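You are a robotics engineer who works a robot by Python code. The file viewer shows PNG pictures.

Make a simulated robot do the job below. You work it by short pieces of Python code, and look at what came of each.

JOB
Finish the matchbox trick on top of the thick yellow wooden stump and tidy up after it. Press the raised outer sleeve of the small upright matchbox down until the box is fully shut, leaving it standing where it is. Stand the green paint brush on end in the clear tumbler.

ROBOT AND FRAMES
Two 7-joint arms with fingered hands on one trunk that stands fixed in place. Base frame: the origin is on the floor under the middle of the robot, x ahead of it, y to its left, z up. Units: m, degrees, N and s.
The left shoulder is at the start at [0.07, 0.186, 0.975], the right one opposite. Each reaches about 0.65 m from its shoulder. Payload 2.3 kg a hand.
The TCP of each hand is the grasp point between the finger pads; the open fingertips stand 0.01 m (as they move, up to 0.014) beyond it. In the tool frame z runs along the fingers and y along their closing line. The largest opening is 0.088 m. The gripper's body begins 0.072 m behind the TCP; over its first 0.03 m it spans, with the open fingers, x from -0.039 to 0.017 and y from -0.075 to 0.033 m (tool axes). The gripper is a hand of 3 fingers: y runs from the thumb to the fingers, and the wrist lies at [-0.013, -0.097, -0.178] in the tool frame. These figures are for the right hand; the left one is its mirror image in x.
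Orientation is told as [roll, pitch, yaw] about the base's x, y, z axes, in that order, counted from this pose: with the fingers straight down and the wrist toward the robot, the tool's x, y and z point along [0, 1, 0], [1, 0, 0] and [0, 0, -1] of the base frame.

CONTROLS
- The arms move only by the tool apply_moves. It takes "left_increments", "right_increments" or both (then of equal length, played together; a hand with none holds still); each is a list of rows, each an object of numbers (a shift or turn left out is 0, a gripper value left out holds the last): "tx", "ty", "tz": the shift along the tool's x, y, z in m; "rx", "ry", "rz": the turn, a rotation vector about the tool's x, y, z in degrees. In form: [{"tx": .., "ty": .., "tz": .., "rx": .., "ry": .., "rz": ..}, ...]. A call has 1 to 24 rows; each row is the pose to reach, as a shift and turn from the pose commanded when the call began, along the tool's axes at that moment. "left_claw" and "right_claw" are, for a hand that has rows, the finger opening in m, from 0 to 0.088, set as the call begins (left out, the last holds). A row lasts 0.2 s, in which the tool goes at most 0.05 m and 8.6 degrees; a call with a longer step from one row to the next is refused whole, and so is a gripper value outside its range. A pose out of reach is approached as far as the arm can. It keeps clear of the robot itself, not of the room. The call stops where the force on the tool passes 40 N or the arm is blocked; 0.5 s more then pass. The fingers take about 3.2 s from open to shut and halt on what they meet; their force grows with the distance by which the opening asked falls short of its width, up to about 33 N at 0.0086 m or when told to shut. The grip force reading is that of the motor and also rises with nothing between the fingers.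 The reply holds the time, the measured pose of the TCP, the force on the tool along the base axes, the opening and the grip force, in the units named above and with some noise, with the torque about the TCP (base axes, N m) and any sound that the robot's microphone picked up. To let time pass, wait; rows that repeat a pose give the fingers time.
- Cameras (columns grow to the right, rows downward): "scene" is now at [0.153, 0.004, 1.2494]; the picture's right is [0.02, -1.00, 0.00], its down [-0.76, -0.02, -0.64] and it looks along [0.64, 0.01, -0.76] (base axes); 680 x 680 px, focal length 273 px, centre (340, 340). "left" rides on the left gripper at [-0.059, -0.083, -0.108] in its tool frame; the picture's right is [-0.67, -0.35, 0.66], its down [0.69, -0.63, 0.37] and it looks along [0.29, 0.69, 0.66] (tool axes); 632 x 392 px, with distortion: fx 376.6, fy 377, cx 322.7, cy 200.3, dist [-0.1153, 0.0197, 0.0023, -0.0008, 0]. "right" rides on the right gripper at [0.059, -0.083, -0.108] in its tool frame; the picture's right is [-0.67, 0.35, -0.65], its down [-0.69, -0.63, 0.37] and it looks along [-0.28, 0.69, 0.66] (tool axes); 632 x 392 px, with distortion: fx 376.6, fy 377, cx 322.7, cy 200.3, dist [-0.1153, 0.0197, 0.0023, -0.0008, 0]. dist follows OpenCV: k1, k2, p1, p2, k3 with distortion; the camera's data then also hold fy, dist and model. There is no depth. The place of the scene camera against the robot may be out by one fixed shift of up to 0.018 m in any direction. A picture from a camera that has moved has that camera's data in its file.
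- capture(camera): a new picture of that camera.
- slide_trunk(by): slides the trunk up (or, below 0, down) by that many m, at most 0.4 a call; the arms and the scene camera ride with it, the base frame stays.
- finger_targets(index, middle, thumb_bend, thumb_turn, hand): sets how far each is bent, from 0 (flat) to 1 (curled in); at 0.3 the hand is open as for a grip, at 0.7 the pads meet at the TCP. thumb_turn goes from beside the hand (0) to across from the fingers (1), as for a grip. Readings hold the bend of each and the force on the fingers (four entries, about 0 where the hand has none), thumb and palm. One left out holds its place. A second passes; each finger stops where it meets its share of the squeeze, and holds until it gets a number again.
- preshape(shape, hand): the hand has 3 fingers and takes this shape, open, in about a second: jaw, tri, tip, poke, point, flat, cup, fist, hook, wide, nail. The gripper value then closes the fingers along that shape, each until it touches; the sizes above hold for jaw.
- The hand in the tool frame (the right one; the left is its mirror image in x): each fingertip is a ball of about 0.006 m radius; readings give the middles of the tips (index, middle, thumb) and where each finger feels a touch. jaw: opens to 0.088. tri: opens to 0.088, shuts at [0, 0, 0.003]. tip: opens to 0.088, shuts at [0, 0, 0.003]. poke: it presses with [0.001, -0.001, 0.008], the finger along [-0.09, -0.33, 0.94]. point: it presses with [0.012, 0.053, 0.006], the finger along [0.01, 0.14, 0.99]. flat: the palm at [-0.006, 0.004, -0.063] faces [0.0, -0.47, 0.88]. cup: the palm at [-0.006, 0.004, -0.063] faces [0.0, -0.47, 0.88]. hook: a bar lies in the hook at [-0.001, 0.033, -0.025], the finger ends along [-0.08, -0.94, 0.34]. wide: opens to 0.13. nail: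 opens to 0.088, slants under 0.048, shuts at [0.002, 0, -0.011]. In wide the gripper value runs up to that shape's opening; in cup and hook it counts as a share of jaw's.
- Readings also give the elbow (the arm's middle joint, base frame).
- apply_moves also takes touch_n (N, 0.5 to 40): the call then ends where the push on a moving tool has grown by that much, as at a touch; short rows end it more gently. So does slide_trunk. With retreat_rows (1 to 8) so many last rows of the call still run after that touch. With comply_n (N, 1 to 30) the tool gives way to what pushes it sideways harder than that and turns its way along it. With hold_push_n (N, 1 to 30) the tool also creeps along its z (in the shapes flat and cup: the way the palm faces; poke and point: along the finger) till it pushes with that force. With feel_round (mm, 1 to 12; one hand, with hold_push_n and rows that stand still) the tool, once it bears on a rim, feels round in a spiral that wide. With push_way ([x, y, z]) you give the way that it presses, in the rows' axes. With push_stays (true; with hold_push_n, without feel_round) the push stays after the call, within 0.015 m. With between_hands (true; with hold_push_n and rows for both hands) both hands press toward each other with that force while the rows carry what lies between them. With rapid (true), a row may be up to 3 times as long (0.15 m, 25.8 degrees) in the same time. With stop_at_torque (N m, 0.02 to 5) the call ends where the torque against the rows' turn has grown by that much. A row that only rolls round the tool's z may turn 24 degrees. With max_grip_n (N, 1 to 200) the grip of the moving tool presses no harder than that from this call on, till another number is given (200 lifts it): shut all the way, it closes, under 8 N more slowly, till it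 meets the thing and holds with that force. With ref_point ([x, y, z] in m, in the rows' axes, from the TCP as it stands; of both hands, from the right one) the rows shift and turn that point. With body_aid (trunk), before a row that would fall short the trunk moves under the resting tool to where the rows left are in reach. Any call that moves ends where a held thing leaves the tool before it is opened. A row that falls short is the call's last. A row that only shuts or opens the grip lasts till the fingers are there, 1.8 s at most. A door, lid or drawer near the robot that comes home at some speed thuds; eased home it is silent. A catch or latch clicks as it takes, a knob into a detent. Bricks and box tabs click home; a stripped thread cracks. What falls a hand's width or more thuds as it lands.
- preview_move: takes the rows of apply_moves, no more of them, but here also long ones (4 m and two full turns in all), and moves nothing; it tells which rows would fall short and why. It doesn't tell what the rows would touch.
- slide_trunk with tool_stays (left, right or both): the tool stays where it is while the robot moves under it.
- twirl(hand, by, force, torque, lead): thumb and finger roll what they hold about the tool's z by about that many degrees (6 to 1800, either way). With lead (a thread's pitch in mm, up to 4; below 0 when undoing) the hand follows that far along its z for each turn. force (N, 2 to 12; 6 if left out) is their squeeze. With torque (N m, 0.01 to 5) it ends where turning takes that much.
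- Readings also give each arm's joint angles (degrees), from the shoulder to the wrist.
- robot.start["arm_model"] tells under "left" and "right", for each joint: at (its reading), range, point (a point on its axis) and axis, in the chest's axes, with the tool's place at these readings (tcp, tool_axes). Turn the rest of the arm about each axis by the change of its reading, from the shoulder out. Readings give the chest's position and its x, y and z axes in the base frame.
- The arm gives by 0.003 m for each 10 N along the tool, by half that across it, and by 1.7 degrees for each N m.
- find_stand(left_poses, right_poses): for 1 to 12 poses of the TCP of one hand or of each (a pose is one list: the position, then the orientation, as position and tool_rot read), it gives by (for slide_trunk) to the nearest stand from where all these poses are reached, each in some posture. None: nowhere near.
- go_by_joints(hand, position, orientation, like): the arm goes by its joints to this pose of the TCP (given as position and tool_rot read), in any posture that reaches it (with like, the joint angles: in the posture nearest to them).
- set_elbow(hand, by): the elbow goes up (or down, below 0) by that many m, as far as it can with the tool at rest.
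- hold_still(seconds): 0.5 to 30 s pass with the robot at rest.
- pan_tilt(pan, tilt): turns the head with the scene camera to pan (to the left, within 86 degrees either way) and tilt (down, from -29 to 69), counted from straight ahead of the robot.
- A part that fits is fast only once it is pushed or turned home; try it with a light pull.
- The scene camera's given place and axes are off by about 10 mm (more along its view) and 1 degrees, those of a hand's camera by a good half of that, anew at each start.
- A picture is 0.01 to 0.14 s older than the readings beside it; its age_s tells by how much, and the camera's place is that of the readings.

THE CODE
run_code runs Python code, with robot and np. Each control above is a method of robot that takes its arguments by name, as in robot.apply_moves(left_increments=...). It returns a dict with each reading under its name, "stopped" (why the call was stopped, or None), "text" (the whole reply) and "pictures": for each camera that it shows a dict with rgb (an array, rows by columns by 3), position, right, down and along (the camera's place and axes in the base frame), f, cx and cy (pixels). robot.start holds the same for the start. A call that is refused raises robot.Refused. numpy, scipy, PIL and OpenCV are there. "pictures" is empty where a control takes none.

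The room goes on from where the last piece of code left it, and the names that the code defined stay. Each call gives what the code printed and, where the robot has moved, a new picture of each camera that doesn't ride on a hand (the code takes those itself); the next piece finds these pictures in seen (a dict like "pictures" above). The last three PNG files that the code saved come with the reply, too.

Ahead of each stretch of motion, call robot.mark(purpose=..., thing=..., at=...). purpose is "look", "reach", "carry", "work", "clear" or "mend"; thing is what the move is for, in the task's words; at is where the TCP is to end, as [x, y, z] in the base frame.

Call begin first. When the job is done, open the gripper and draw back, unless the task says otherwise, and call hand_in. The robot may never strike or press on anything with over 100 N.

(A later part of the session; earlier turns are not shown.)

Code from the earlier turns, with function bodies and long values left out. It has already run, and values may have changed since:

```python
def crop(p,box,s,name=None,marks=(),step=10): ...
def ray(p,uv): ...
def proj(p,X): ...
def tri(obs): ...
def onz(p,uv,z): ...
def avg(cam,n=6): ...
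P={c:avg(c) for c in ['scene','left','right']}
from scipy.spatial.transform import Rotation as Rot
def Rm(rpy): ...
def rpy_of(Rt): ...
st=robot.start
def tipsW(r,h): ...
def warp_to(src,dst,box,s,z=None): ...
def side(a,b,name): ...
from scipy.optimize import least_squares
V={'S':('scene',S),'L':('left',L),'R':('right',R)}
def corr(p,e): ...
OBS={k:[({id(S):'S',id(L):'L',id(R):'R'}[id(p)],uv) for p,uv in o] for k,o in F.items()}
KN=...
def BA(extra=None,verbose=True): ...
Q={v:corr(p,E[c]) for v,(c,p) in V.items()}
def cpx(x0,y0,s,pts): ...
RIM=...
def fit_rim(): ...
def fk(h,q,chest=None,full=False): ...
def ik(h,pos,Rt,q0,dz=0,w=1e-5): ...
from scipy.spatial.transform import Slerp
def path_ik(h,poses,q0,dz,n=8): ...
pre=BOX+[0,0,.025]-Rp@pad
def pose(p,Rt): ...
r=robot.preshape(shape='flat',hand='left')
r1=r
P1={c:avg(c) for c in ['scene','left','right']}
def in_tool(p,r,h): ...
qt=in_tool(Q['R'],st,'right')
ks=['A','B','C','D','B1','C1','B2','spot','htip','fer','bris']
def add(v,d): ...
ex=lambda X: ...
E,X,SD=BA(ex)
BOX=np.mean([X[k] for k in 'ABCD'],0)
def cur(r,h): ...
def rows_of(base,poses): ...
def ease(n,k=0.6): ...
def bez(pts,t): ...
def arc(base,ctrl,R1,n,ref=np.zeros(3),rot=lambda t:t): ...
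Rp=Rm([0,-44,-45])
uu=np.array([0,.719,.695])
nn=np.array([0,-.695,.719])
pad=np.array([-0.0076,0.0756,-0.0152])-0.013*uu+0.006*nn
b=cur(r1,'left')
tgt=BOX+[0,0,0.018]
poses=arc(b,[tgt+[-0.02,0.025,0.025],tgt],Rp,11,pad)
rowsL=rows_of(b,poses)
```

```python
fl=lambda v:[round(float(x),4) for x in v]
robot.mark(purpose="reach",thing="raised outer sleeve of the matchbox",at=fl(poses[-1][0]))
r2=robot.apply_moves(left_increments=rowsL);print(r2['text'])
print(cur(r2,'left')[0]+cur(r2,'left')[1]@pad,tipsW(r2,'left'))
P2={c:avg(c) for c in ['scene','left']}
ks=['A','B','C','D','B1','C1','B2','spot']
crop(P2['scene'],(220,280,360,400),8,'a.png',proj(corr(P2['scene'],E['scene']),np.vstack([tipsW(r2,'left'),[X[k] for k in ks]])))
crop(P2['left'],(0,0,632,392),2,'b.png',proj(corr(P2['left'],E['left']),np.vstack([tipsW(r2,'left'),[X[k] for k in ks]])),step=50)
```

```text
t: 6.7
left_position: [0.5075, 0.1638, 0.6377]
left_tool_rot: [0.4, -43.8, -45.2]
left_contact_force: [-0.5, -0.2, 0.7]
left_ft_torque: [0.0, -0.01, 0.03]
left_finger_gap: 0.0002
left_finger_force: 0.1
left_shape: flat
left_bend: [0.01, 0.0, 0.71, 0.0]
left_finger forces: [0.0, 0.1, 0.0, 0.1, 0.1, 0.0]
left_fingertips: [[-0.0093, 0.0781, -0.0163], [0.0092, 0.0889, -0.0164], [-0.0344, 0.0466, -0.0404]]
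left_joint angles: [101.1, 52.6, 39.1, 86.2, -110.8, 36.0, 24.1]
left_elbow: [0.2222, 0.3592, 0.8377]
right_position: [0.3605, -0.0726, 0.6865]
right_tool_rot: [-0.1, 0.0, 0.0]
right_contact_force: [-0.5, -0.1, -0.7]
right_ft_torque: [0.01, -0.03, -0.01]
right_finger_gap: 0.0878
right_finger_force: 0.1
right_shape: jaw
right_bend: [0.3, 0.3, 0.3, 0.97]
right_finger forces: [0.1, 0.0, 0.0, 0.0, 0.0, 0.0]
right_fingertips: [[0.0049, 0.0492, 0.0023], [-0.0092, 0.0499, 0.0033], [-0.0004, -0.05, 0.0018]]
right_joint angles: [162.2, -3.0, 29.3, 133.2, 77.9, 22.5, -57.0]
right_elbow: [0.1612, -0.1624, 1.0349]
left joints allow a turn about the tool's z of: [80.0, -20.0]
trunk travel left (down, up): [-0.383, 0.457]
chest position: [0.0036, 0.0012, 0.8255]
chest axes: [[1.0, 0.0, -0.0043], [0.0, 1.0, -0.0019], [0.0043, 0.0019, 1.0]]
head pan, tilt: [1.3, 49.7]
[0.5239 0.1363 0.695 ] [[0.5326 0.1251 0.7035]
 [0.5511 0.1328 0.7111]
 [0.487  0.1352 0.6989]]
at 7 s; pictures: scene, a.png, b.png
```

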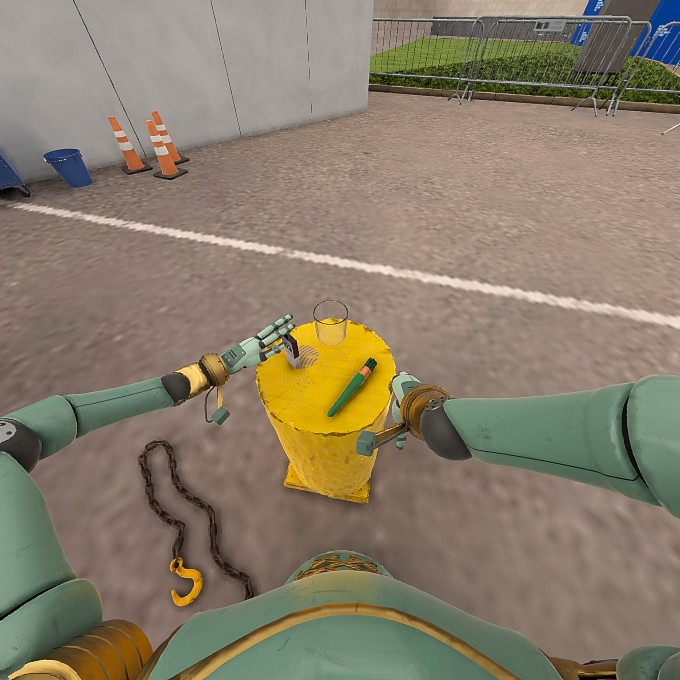

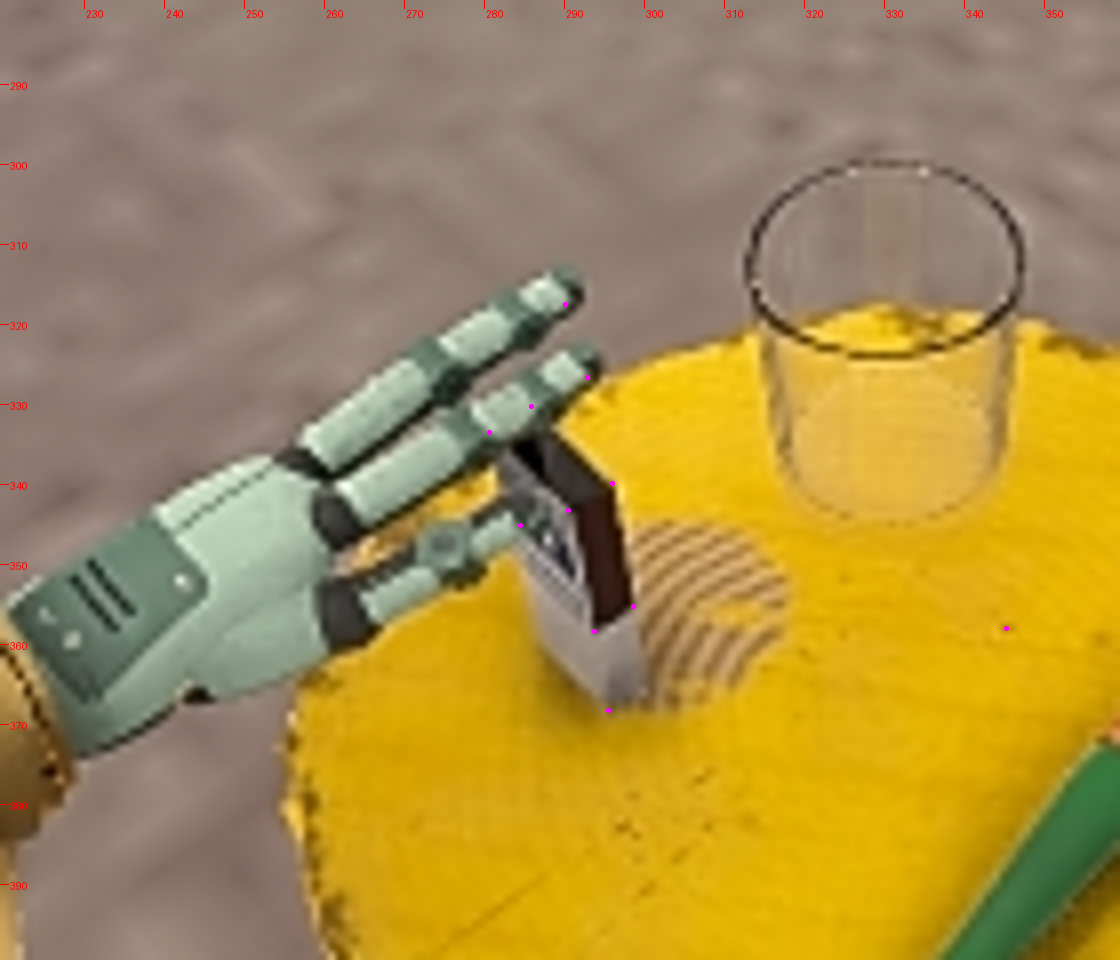

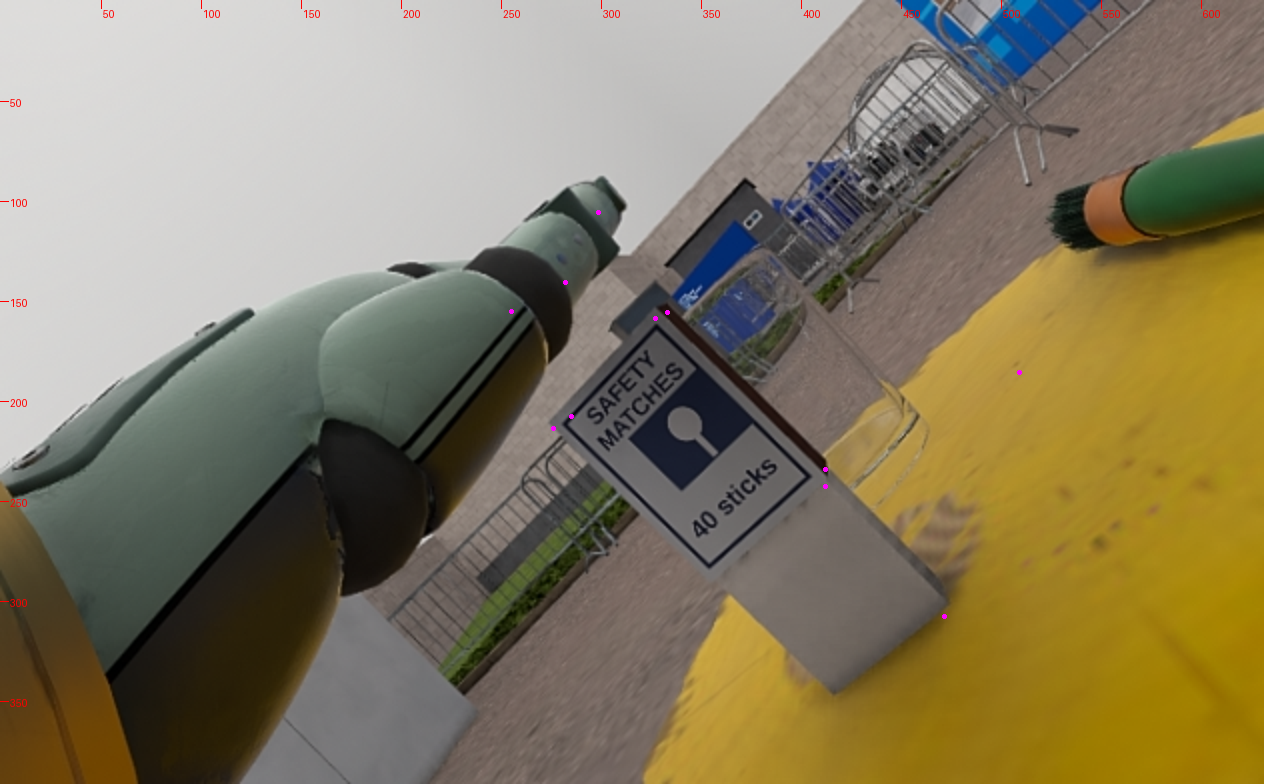

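```python
crop(P2['left'],(260,135,520,360),5,'a.png')
```

```text
at 7 s; pictures: a.png
```

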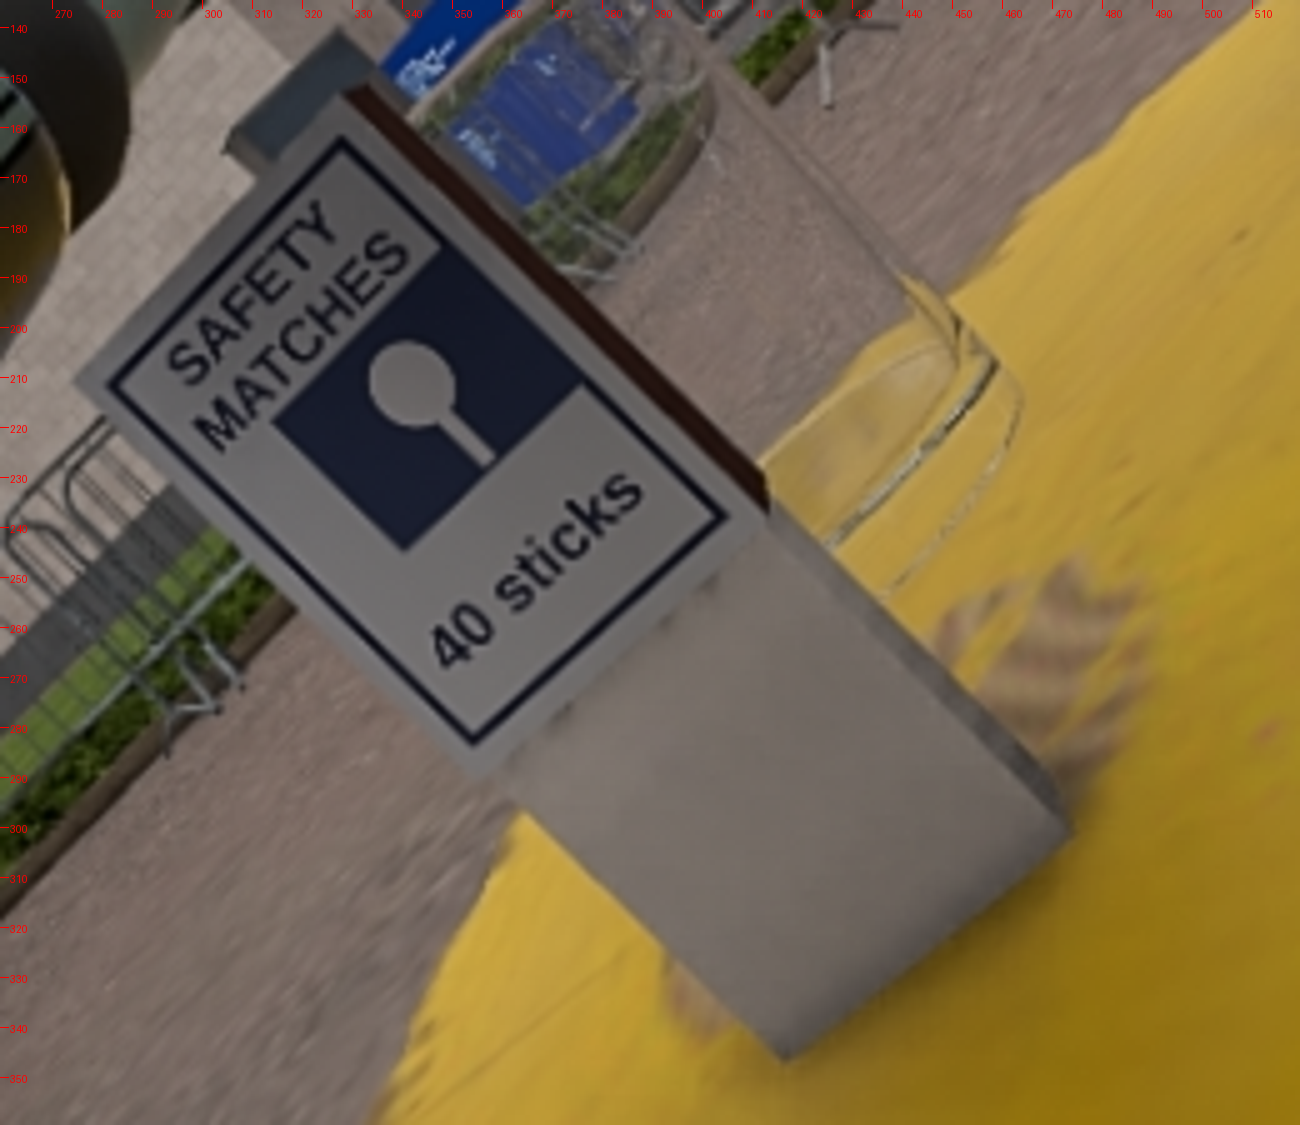

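```python
V.update({'L2':('left',P2['left']),'S2':('scene',P2['scene'])})
c_=lambda a,b:cpx(260,135,5,[(a,b)])[0]
add('L2',{'A':c_(72,382),'B':c_(341,93),'C':c_(370,82),'B1':c_(770,517),'C1':c_(767,474),'B2':c_(1075,831),'A2':c_(786,1062),'spot':c_(1241,235),'f1':c_(167,754),'f2':c_(219,713),'f3':c_(243,689)})
add('L',{'A2':(502.1,159.8)});add('L1',{'A2':(441.5,78.3)})
add('S2',{'C':(296.2,339.8),'B':(290.8,343.3),'B1':(293.8,358.3),'C1':(298.6,355.2)})
t2=tipsW(r2,'left')
KN+= [('S2',t2[0],(292.2,325.6),1.0),('S2',t2[1],(289.4,316),1.0)]
ex=lambda X:[(X[k][2]-X['spot'][2])/0.0007 for k in ['spot2','spot3','A2']]
E,X,SD=BA(ex)
for c in E: print(c,E[c][:3],np.degrees(E[c][3:]))
for n in ['A','B','C','D','B1','C1','A2','B2','spot','spot2','tumb_in']: print(n,X[n],SD[n])
BOX=np.mean([X[k] for k in 'ABCD'],0);print(BOX)
fw=np.array([1,-1,0])/2**.5;lf=np.array([1,1,0])/2**.5
for t in t2: print((t-BOX)@fw,(t-BOX)@lf,(t-BOX)[2])
```

```text
res A L [-1.5  0.4]
res B1 L1 [ 1.7 -0.1]
res C1 L1 [ 1.6 -0.6]
res B2 L1 [ 2.3 -0.3]
res A2 L1 [ 1.3 -0.1]
kn L [-1.2  0.3]
kn L [-1.  -0.7]
kn R [-0.2  1. ]
kn R [-0.7  0.1]
kn R [ 0.3 -0.3]
kn S [-0.4 -0.3]
kn S [ 0.9 -0.6]
kn S [ 0.7 -1.4]
kn S [-0.2  1.2]
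kn S [ 0.1 -0.6]
kn S2 [1.  0.4]
kn S2 [1.  0.7]
scene [-0.012  -0.0115 -0.007 ] [-0.0839 -0.4943 -1.1413]
left [-0.0056 -0.0033 -0.0028] [ 0.3298 -0.3036 -0.2487]
right [-0.0009  0.006  -0.0006] [ 0.1086 -0.1425 -0.261 ]
A [0.5324 0.1553 0.6797] [0.001  0.0007 0.0006]
B [0.5061 0.129  0.6798] [0.0006 0.0006 0.0005]
C [0.5157 0.1192 0.6797] [0.0006 0.0006 0.0006]
D [0.5412 0.1447 0.6798] [0.0009 0.0008 0.0007]
B1 [0.5063 0.129  0.6265] [0.0006 0.0006 0.0006]
C1 [0.5155 0.1196 0.6266] [0.0007 0.0006 0.0006]
A2 [0.5318 0.1546 0.5863] [0.001  0.0006 0.0007]
B2 [0.5067 0.1297 0.5867] [0.0008 0.0007 0.0007]
spot [0.5427 0.0161 0.5863] [0.0007 0.0007 0.0006]
spot2 [ 0.5397 -0.0116  0.5862] [0.0012 0.0007 0.0009]
tumb_in [0.6013 0.0546 0.5982] [0.0017 0.0009 0.0018]
[0.5238 0.137  0.6797]
0.014621388082225288 -0.0022112145297977065 0.023738483171512503
0.022322319846265908 0.016260867782108387 0.03137902143970783
-0.02476098021963602 -0.027341534216543596 0.019203497021753946
at 7 s; pictures: none, as the robot has not moved
```

```python
b=cur(r2,'left')
robot.mark(purpose="work",thing="raised outer sleeve of the matchbox",at=fl(b[0]-[0,0,.060]))
def line(b,d,n): return rows_of(b,[(b[0]+np.array(d)*i/n,b[1]) for i in range(1,n+1)])
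def brief(r,h):
    print('stopped',r['stopped'])
    for l in r['text'].split('\n'):
        if not l.startswith(('right' if h=='left' else 'left','trunk','chest','head')): print(l)
r3=robot.apply_moves(left_increments=line(b,[0,0,-.032],8),touch_n=8);brief(r3,'left')
print(tipsW(r3,'left'))
P3={c:avg(c,3) for c in ['scene','left']}
crop(P3['scene'],(220,280,360,400),8,'a.png')
crop(P3['left'],(0,0,632,392),2,'b.png',proj(corr(P3['left'],E['left']),[X[k] for k in ks+['A2']]),step=50)
```

```text
stopped None
t: 8.8
left_position: [0.5078, 0.1629, 0.6067]
left_tool_rot: [0.4, -43.8, -45.3]
left_contact_force: [-0.2, 0.0, -0.2]
left_ft_torque: [-0.02, -0.02, 0.02]
left_finger_gap: 0.0807
left_finger_force: 0.0
left_shape: flat
left_bend: [0.0, 0.0, 0.71, 0.0]
left_finger forces: [0.0, 0.0, 0.0, 0.0, 0.1, 0.1]
left_fingertips: [[-0.0094, 0.0809, -0.0209], [0.0092, 0.0889, -0.0164], [-0.0344, 0.0466, -0.0404]]
left_joint angles: [93.6, 49.5, 40.2, 81.1, -108.3, 40.4, 20.8]
left_elbow: [0.2323, 0.3532, 0.8209]
left joints allow a turn about the tool's z of: [70.0, -230.0]
[[0.5319 0.1249 0.6777]
 [0.5514 0.1318 0.6801]
 [0.4873 0.1344 0.6679]]
at 9 s; pictures: scene, a.png, b.png
```

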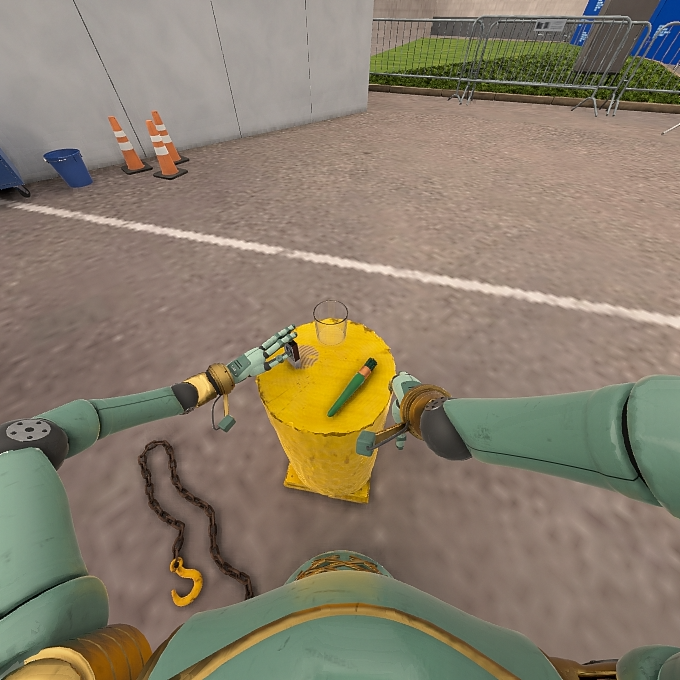

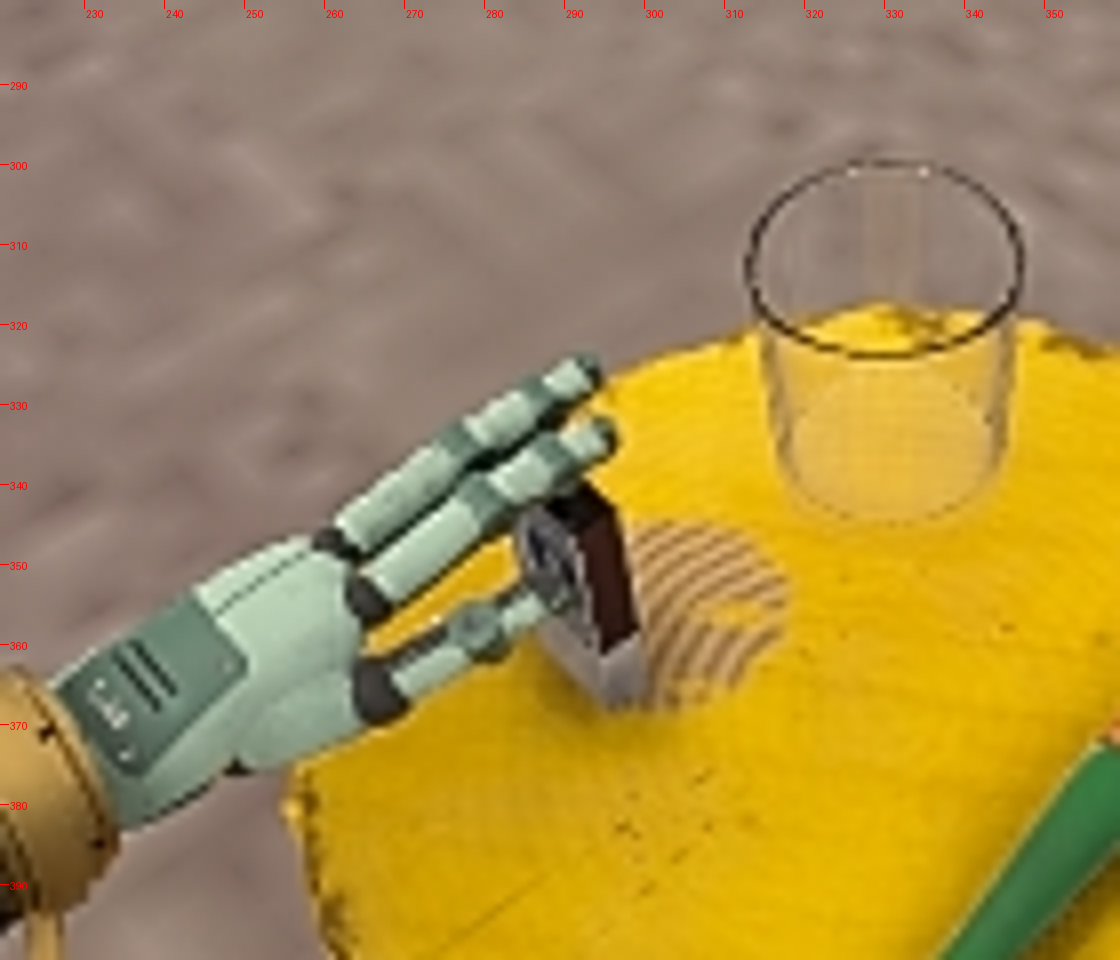

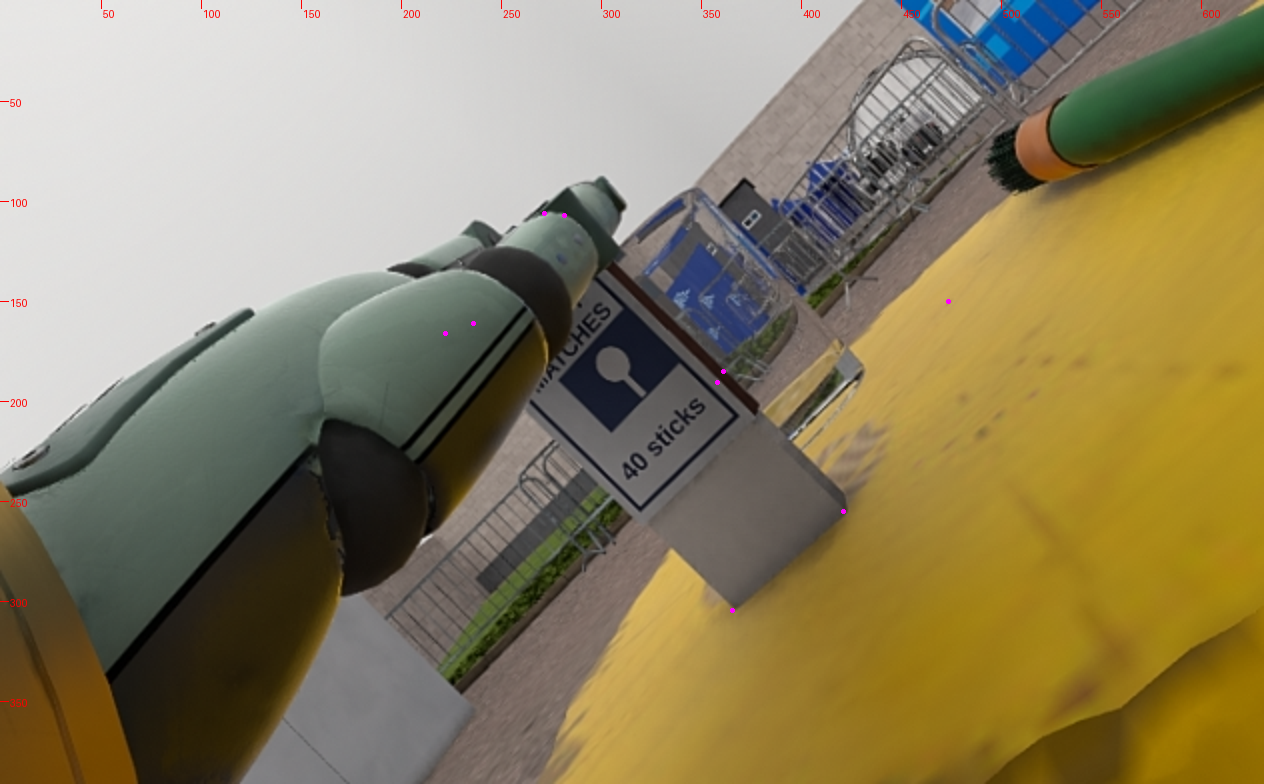

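```python
b=cur(r3,'left')
robot.mark(purpose="work",thing="raised outer sleeve of the matchbox",at=fl(b[0]-[0,0,.036]))
r4=robot.apply_moves(left_increments=line(b,[0,0,-.036],9),touch_n=5);brief(r4,'left')
print(tipsW(r4,'left'))
P4={c:avg(c,3) for c in ['scene','left']}
crop(P4['scene'],(220,290,360,410),8,'a.png')
crop(P4['left'],(200,60,450,300),4,'b.png',proj(corr(P4['left'],E['left']),[X[k] for k in ['B2','A2']]),step=50)
```

```text
stopped None
t: 11.4
left_position: [0.5082, 0.1645, 0.5731]
left_tool_rot: [0.4, -44.0, -45.2]
left_contact_force: [0.5, -0.5, 2.3]
left_ft_torque: [0.01, -0.06, 0.0]
left_finger_gap: 0.0
left_finger_force: 0.0
left_shape: flat
left_bend: [0.0, 0.0, 0.71, 0.0]
left_finger forces: [2.0, 0.6, 0.0, 0.0, 0.1, 0.0]
left_fingertips: [[-0.0094, 0.0819, -0.0229], [0.0092, 0.0889, -0.0164], [-0.0344, 0.0466, -0.0404]]
left_touch: [[-0.0086, 0.063, -0.0325], [0.0088, 0.0634, -0.0325], -]
left_joint angles: [85.2, 44.8, 40.6, 72.1, -106.8, 46.4, 20.6]
left_elbow: [0.2422, 0.3362, 0.7913]
left joints allow a turn about the tool's z of: [50.0, -220.0]
heard: thud
[[0.5318 0.1272 0.6464]
 [0.5516 0.1336 0.6467]
 [0.4876 0.1361 0.6344]]
at 11 s; pictures: scene, a.png, b.png
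```

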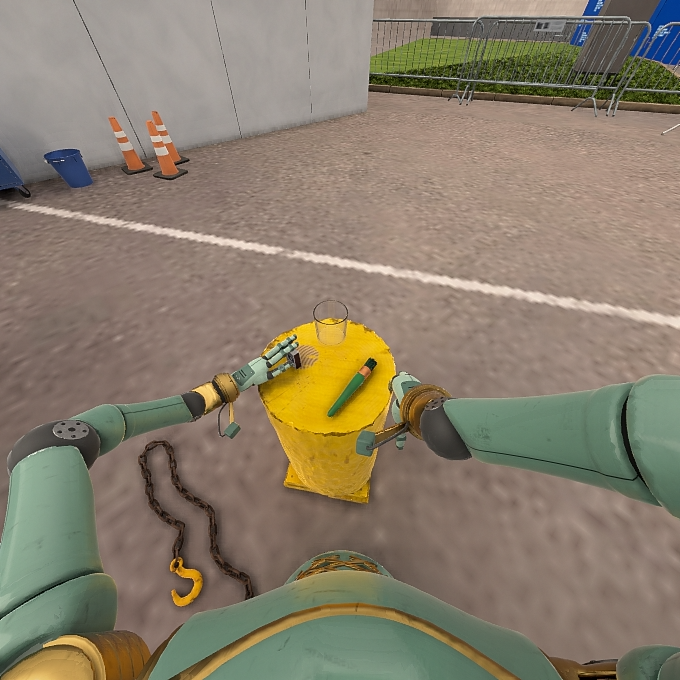

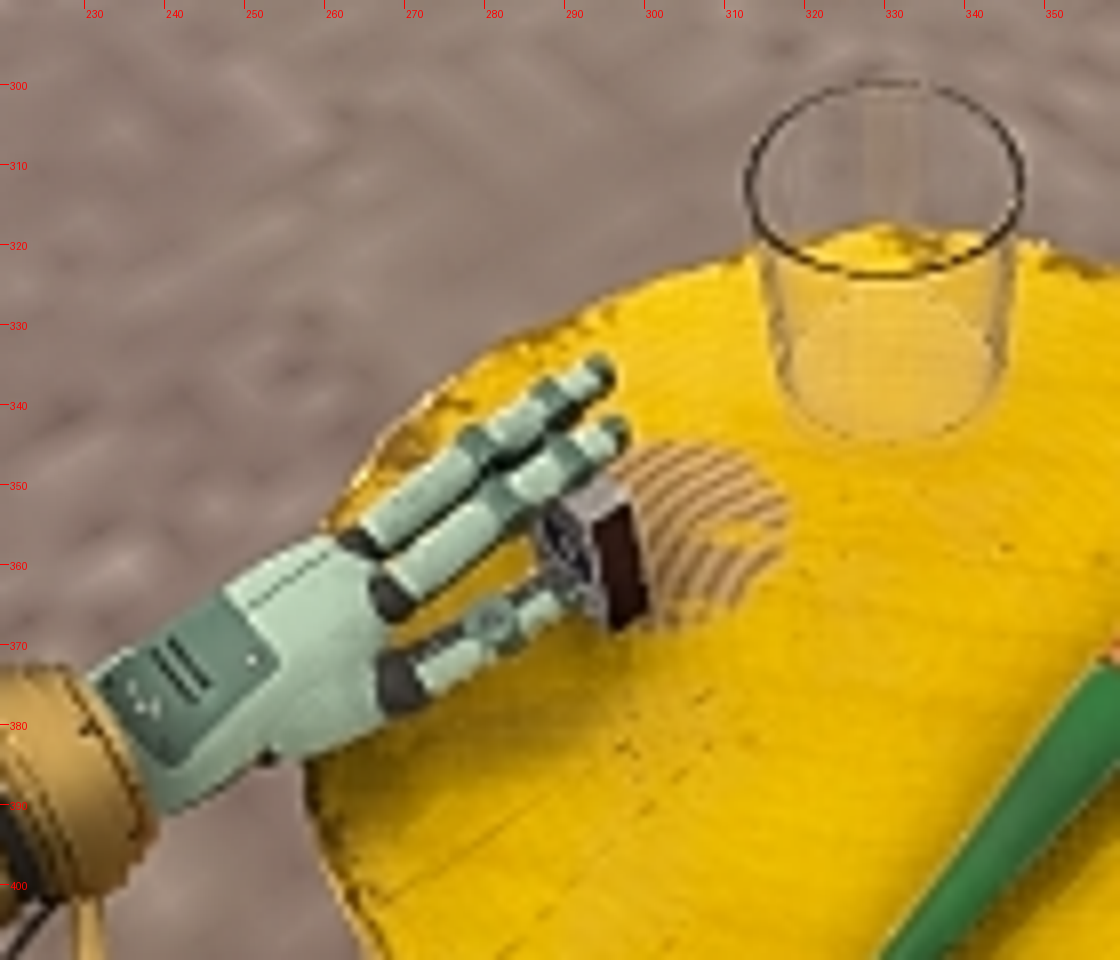

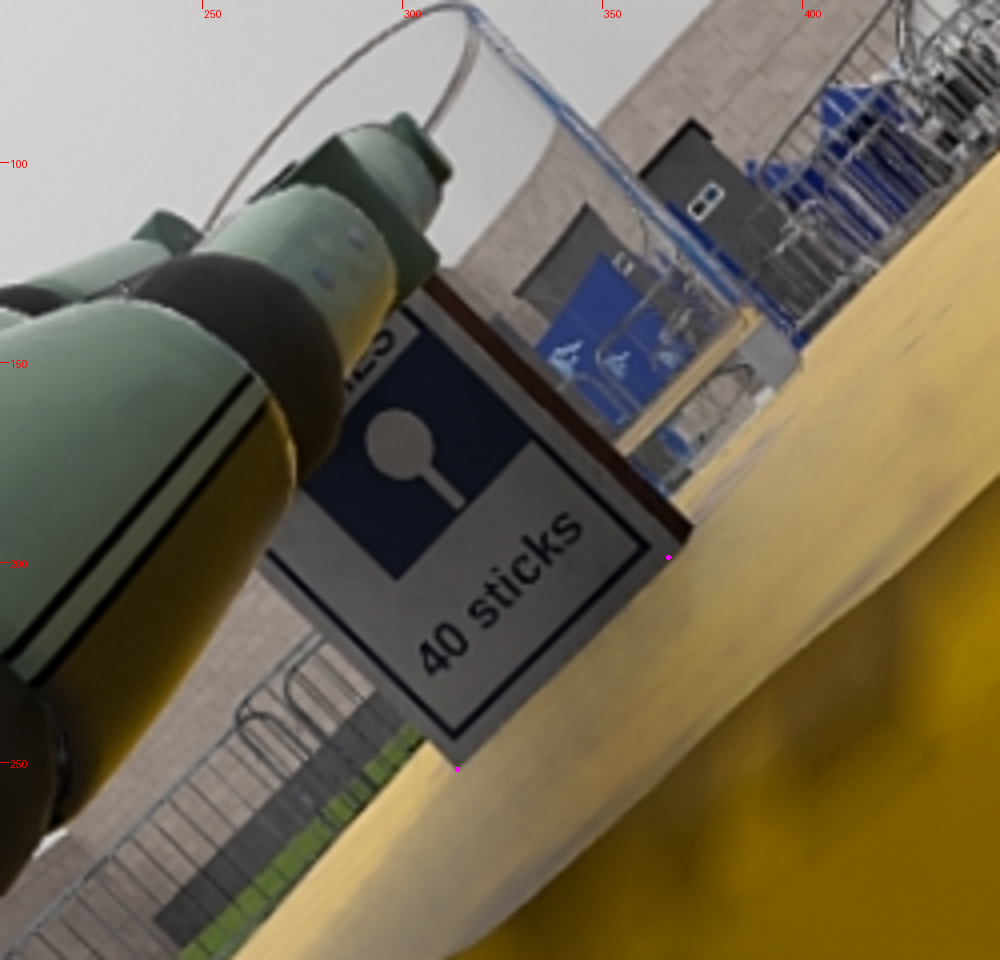

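```python
b=cur(r4,'left')
up=[(b[0]+[0,0,z],b[1]) for z in (.004,.011,.021)]
restL=np.array([.43,.265,.70]);RrL=Rm([0,-30,-50])
poses=up+arc(up[-1],[up[-1][0]+[0,0,.06],restL],RrL,8,rot=lambda t:t*t)
robot.mark(purpose="clear",thing="matchbox",at=fl(restL))
r5=robot.apply_moves(left_increments=rows_of(b,poses));brief(r5,'left')
P5={c:avg(c) for c in ['scene','left','right']}
crop(P5['scene'],(250,290,400,430),7,'a.png')
crop(P5['left'],(0,0,632,392),2,'b.png',proj(corr(P5['left'],E['left']),[X[k] for k in ['B2','A2','spot']]),step=50)
```

```text
stopped None
t: 14.1
left_position: [0.429, 0.265, 0.6971]
left_tool_rot: [-0.2, -30.2, -49.9]
left_contact_force: [-0.4, -0.6, -0.6]
left_ft_torque: [-0.01, -0.01, 0.0]
left_finger_gap: 0.0
left_finger_force: 0.0
left_shape: flat
left_bend: [0.01, 0.01, 0.71, 0.0]
left_finger forces: [0.1, 0.0, 0.0, 0.1, 0.1, 0.1]
left_fingertips: [[-0.0091, 0.0778, -0.0167], [0.0085, 0.0888, -0.0167], [-0.0344, 0.0466, -0.0404]]
left_joint angles: [150.3, 54.4, -9.5, 93.2, -139.4, 48.2, 57.2]
left_elbow: [0.1528, 0.3746, 0.9259]
left joints allow a turn about the tool's z of: [260.0, -40.0]
at 14 s; pictures: scene, a.png, b.png
```

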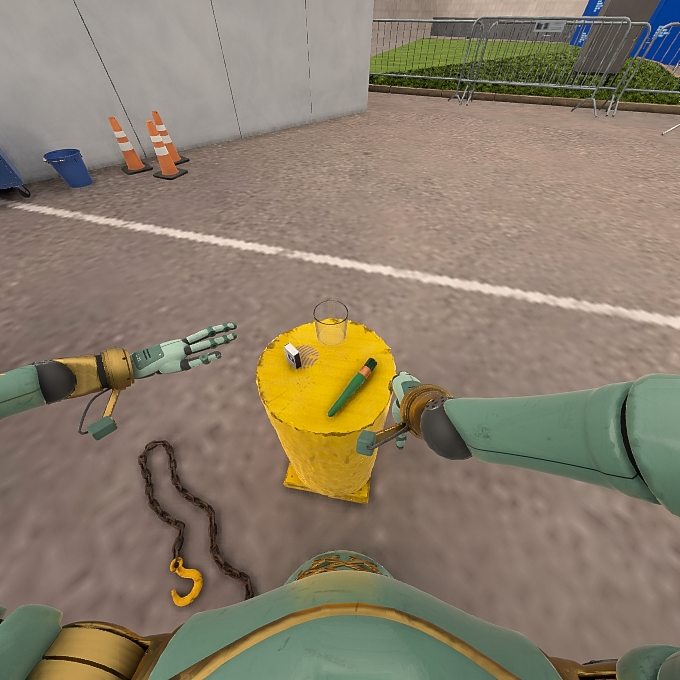

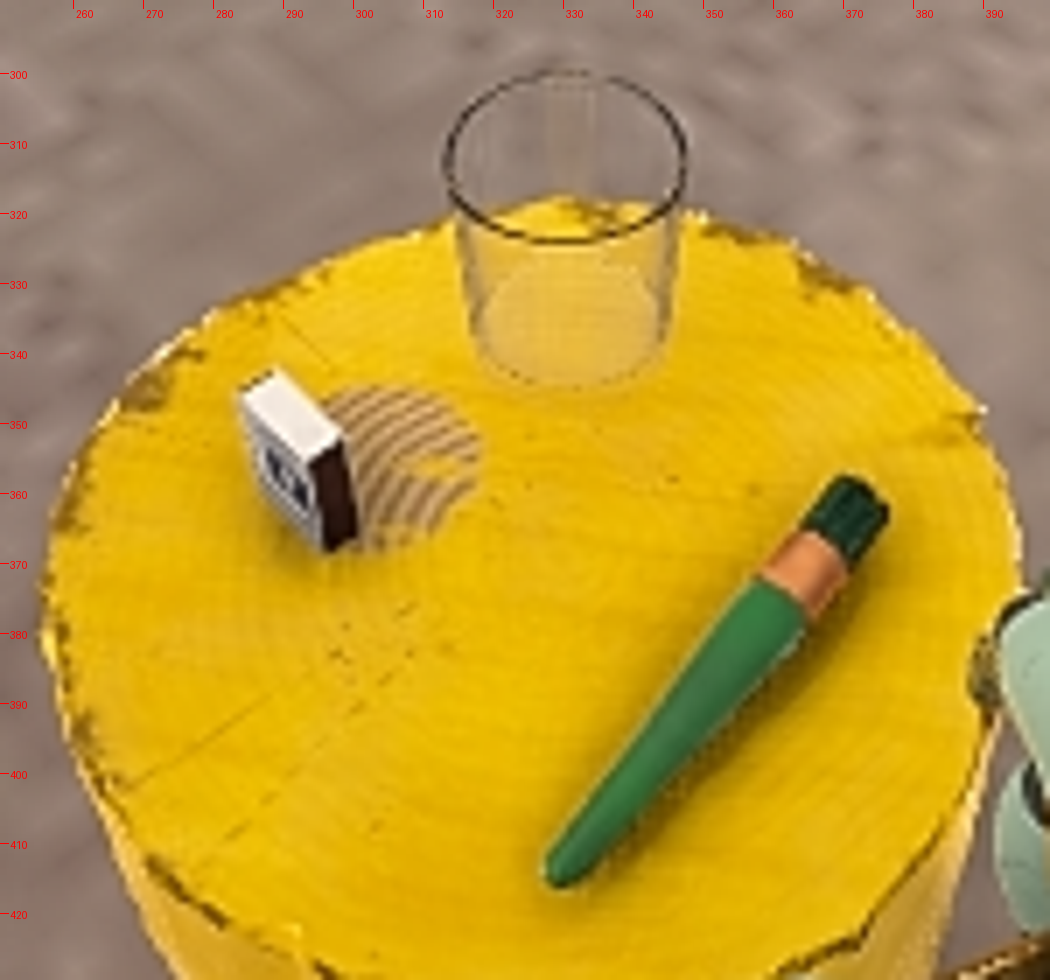

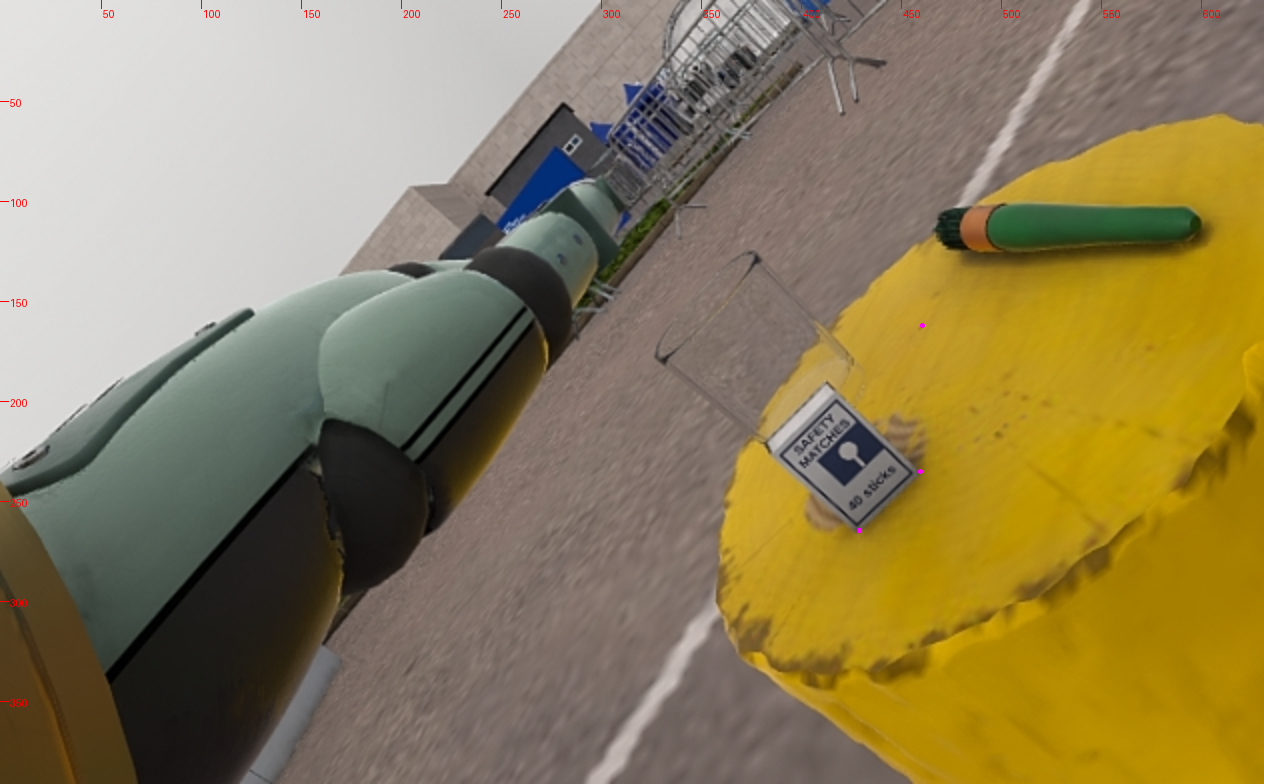

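```python
V.update({'L5':('left',P5['left']),'S5':('scene',P5['scene']),'L3':('left',P3['left']),'L4':('left',P4['left'])})
Q={v:corr(p,E[c]) for v,(c,p) in V.items()}
MID={'R':[(58,209.5),(120,201.2),(172.5,193.3),(190.2,191.3),(216.5,187.4)],'R1':[(95,115),(170,114.3),(250,114.9),(280,115.5),(303,115.2)],
'L5':[(592,112.3),(550,112.5),(505,113.3),(487,113.5)],'L2':[(560,104),(610,91)],'L3':[(522,71.5),(600,33.5)],'S1':[(329.3,413.7),(364.3,371.2),(370.5,363)]}
def f(x):
    a=np.array([.4,x[0],x[1]]);b=np.array([.52,x[2],x[3]]);u=(b-a)/np.linalg.norm(b-a);r=[]
    for v in MID:
        for uv in MID[v]:
            o,d=ray(Q[v],uv);n=np.cross(d,u);r.append((a-o)@n/np.linalg.norm(n))
    return r
s=least_squares(f,[.04,.595,-.04,.6]);print(s.x,s.fun)
ba=np.array([.4,*s.x[:2]]);bb=np.array([.52,*s.x[2:]]);bu=(bb-ba)/np.linalg.norm(bb-ba)
def on_axis(q,uv,a=None,u=None):
    a=ba if a is None else a;u=bu if u is None else u
    o,d=ray(q,uv);return np.linalg.lstsq(np.stack([u,-d],1),o-a,rcond=None)[0][0]
print('tip',on_axis(Q['R1'],(85,114.7)),on_axis(Q['R'],(49.5,210)),on_axis(Q['L5'],(598,112.5)))
print('fer0',on_axis(Q['R1'],(256,115)),on_axis(Q['R'],(178,192.5)),'fer1',on_axis(Q['R1'],(283,115.5)),on_axis(Q['R'],(200.5,190)),'end',on_axis(Q['R1'],(308,115)),on_axis(Q['R'],(222,186.5)))
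print(np.degrees(np.arctan2(bu[1],bu[0])),np.degrees(np.arcsin(bu[2])))
RIM['S1']=cpx(270,290,7,[(305,165),(345,97),(425,72),(505,95),(545,160),(500,222),(425,241),(345,222)])
TB,e=fit_rim();print(TB,e)
th=np.linspace(0,2*np.pi,16,endpoint=False)
circ=lambda c,r,z:np.stack([c[0]+r*np.cos(th),c[1]+r*np.sin(th),z+0*th],1)
pts=np.vstack([circ(TB,TB[3],TB[2]),circ(TB,.031,.597),[ba+bu*s_ for s_ in np.arange(-.01,.17,.02)]])
crop(P5['left'],(310,80,620,280),4,'a.png',proj(Q['L5'],pts))
crop(P['right'],(40,0,270,230),5,'b.png',proj(Q['R'],pts))
```

```text
[ 0.0419  0.5918 -0.0419  0.6004] [-0.0003 -0.0007 -0.0001 -0.0005 -0.0002 -0.      0.     -0.0002 -0.0003  0.0002  0.0008  0.0009  0.0012  0.0012 -0.0002 -0.0009 -0.0009 -0.0017  0.0004
 -0.0003  0.0006]
tip -0.009236613176829457 -0.008579251967694275 -0.00714737555396413
fer0 0.10639263049556572 0.10695547336916007 fer1 0.13218501233898655 0.13194405075559776 end 0.15905147011404258 0.1579035057304313
-34.94795988089669 3.392051193072537
[0.6039 0.0545 0.6789 0.0389] 0.00146564554675567
at 14 s; pictures: a.png, b.png
```

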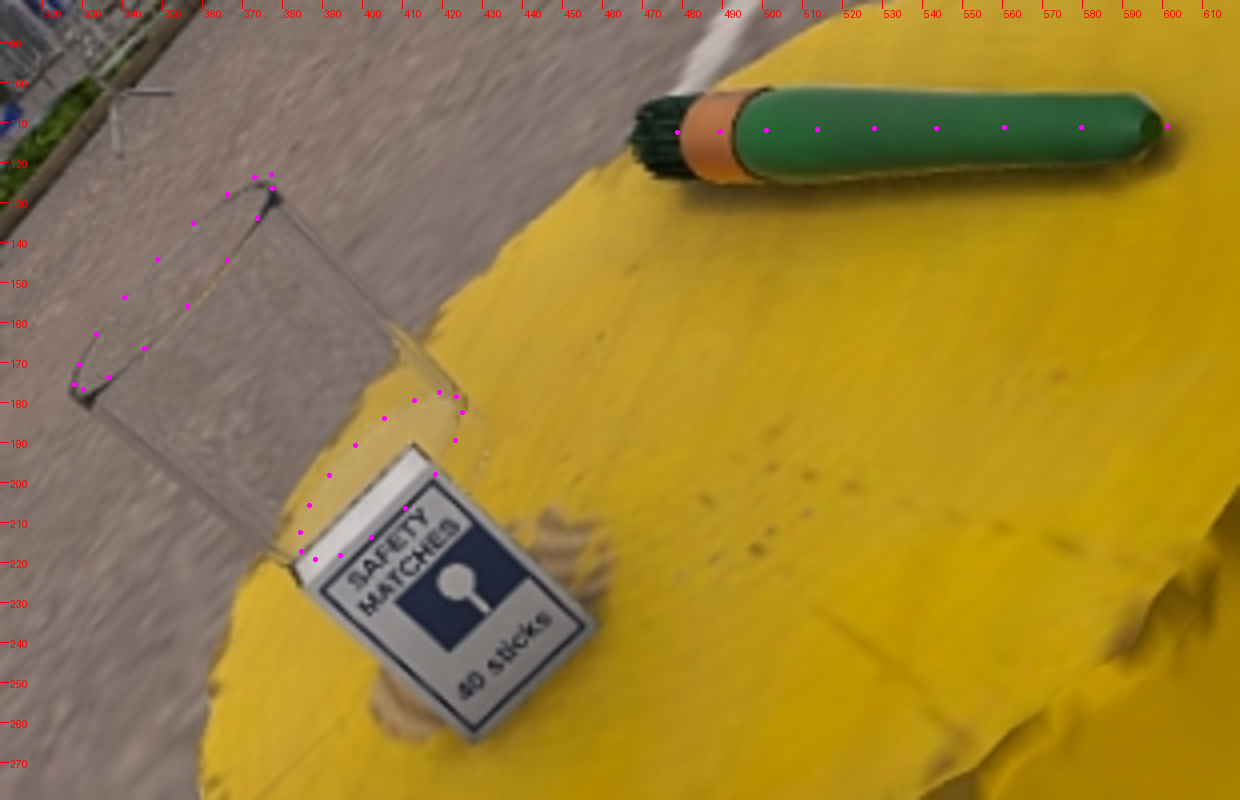

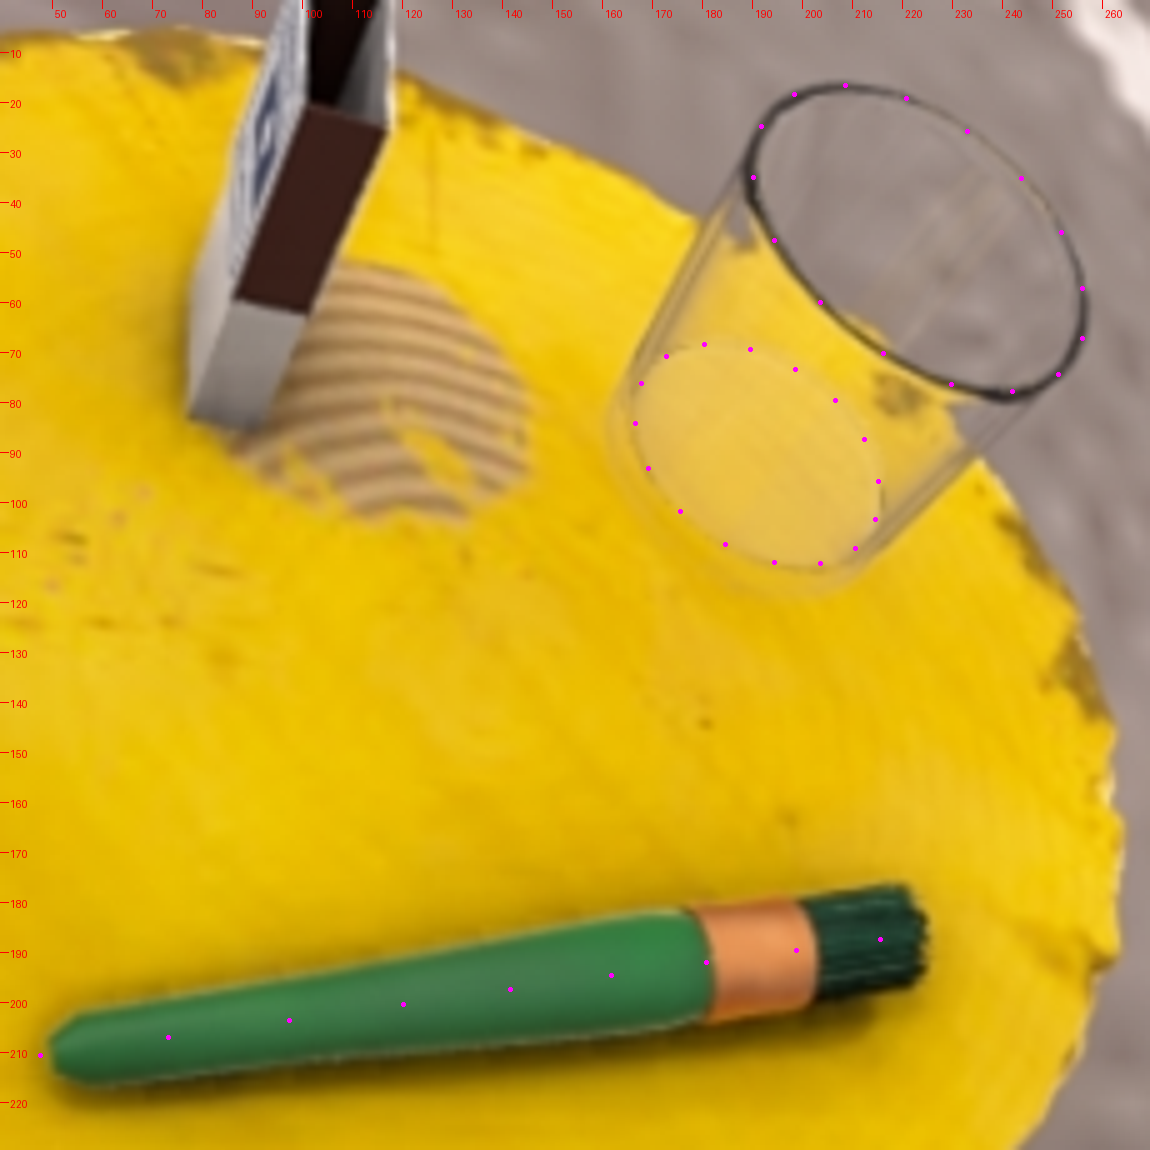

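```python
gx=-bu;gy=np.cross([0,0,-1.],gx);gy/=np.linalg.norm(gy);Rg=np.stack([gx,gy,np.cross(gx,gy)],1)
gc=ba+bu*0.111;pg=gc-Rg[:,2]*0.0045
print(rpy_of(Rg),gc,pg)
b=cur(r5,'right');pre=pg+[0,0,.032]
poses=arc(b,[pre+[-.02,-.008,.045],pre],Rg,10)
rowsR=rows_of(b,poses)
# preview the whole job of the right hand
def final_R(yaw,lean=10):
    return Rm([0,0,yaw])@Rot.from_euler('y',-(90-lean),degrees=True).as_matrix()
Rf=final_R(83);fz=Rf[:,2]*[1,1,0];fz/=np.linalg.norm(fz)
pf=np.array([TB[0],TB[1],.597])+.008*fz-Rf[:,0]*.119-Rf[:,2]*.0045
car=arc((pg+[0,0,.02],Rg),[pg+[0,0,.22],pf+[0,0,.11]],Rf,10)
pv=robot.preview_move(right_increments=rows_of(b,poses[1::2]+[(pg,Rg)]+car+[(pf+[0,0,.05],Rf),(pf,Rf)]));print(pv['text'])
if 'every row is in reach' in pv['text']:
    robot.mark(purpose="reach",thing="green paint brush",at=fl(pg))
    r6=robot.apply_moves(right_increments=rowsR,right_claw=0.046);brief(r6,'right')
    P6={c:avg(c,4) for c in ['scene','left','right']}
    pts=np.vstack([tipsW(r6,'right'),[ba+bu*s_ for s_ in [-.008,.03,.07,.107,.132,.158]],[X['spot'],X['spot2'],X['spot3']]])
    crop(P6['right'],(0,0,632,392),2,'a.png',proj(corr(P6['right'],E['right']),pts),step=50)
    crop(P6['left'],(332,0,632,200),4,'b.png',proj(corr(P6['left'],E['left']),pts),step=50)
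    print((tipsW(r6,'right')-gc)@Rg)
```

```text
[-3.3921  0.     55.052 ] [ 0.4908 -0.0216  0.5983] [ 0.4906 -0.0214  0.6028]
every row is in reach
right fingertips at the last pose, as now bent (base frame): [[0.633, 0.1, 0.71], [0.637, 0.1, 0.723], [0.621, 0.001, 0.714]]
stopped None
t: 17.1
right_position: [0.4895, -0.0213, 0.6348]
right_tool_rot: [-3.1, -0.1, 55.0]
right_contact_force: [-0.3, 0.6, -0.2]
right_ft_torque: [-0.01, 0.0, -0.01]
right_finger_gap: 0.0454
right_finger_force: 0.0
right_shape: jaw
right_bend: [0.49, 0.49, 0.5, 1.0]
right_finger forces: [0.0, 0.0, 0.0, 0.0, 0.0, 0.1]
right_fingertips: [[0.0047, 0.03, 0.003], [-0.0089, 0.0284, 0.0029], [-0.0002, -0.03, 0.0019]]
right_joint angles: [126.4, -10.2, 7.6, 78.3, 55.0, -27.1, -88.9]
right_elbow: [0.2615, -0.14, 0.9434]
right joints allow a turn about the tool's z of: [30.0, -40.0]
[[ 0.0038  0.0295 -0.0335]
 [-0.0098  0.0278 -0.0336]
 [-0.0011 -0.0305 -0.0345]]
at 17 s; pictures: scene, a.png, b.png
```

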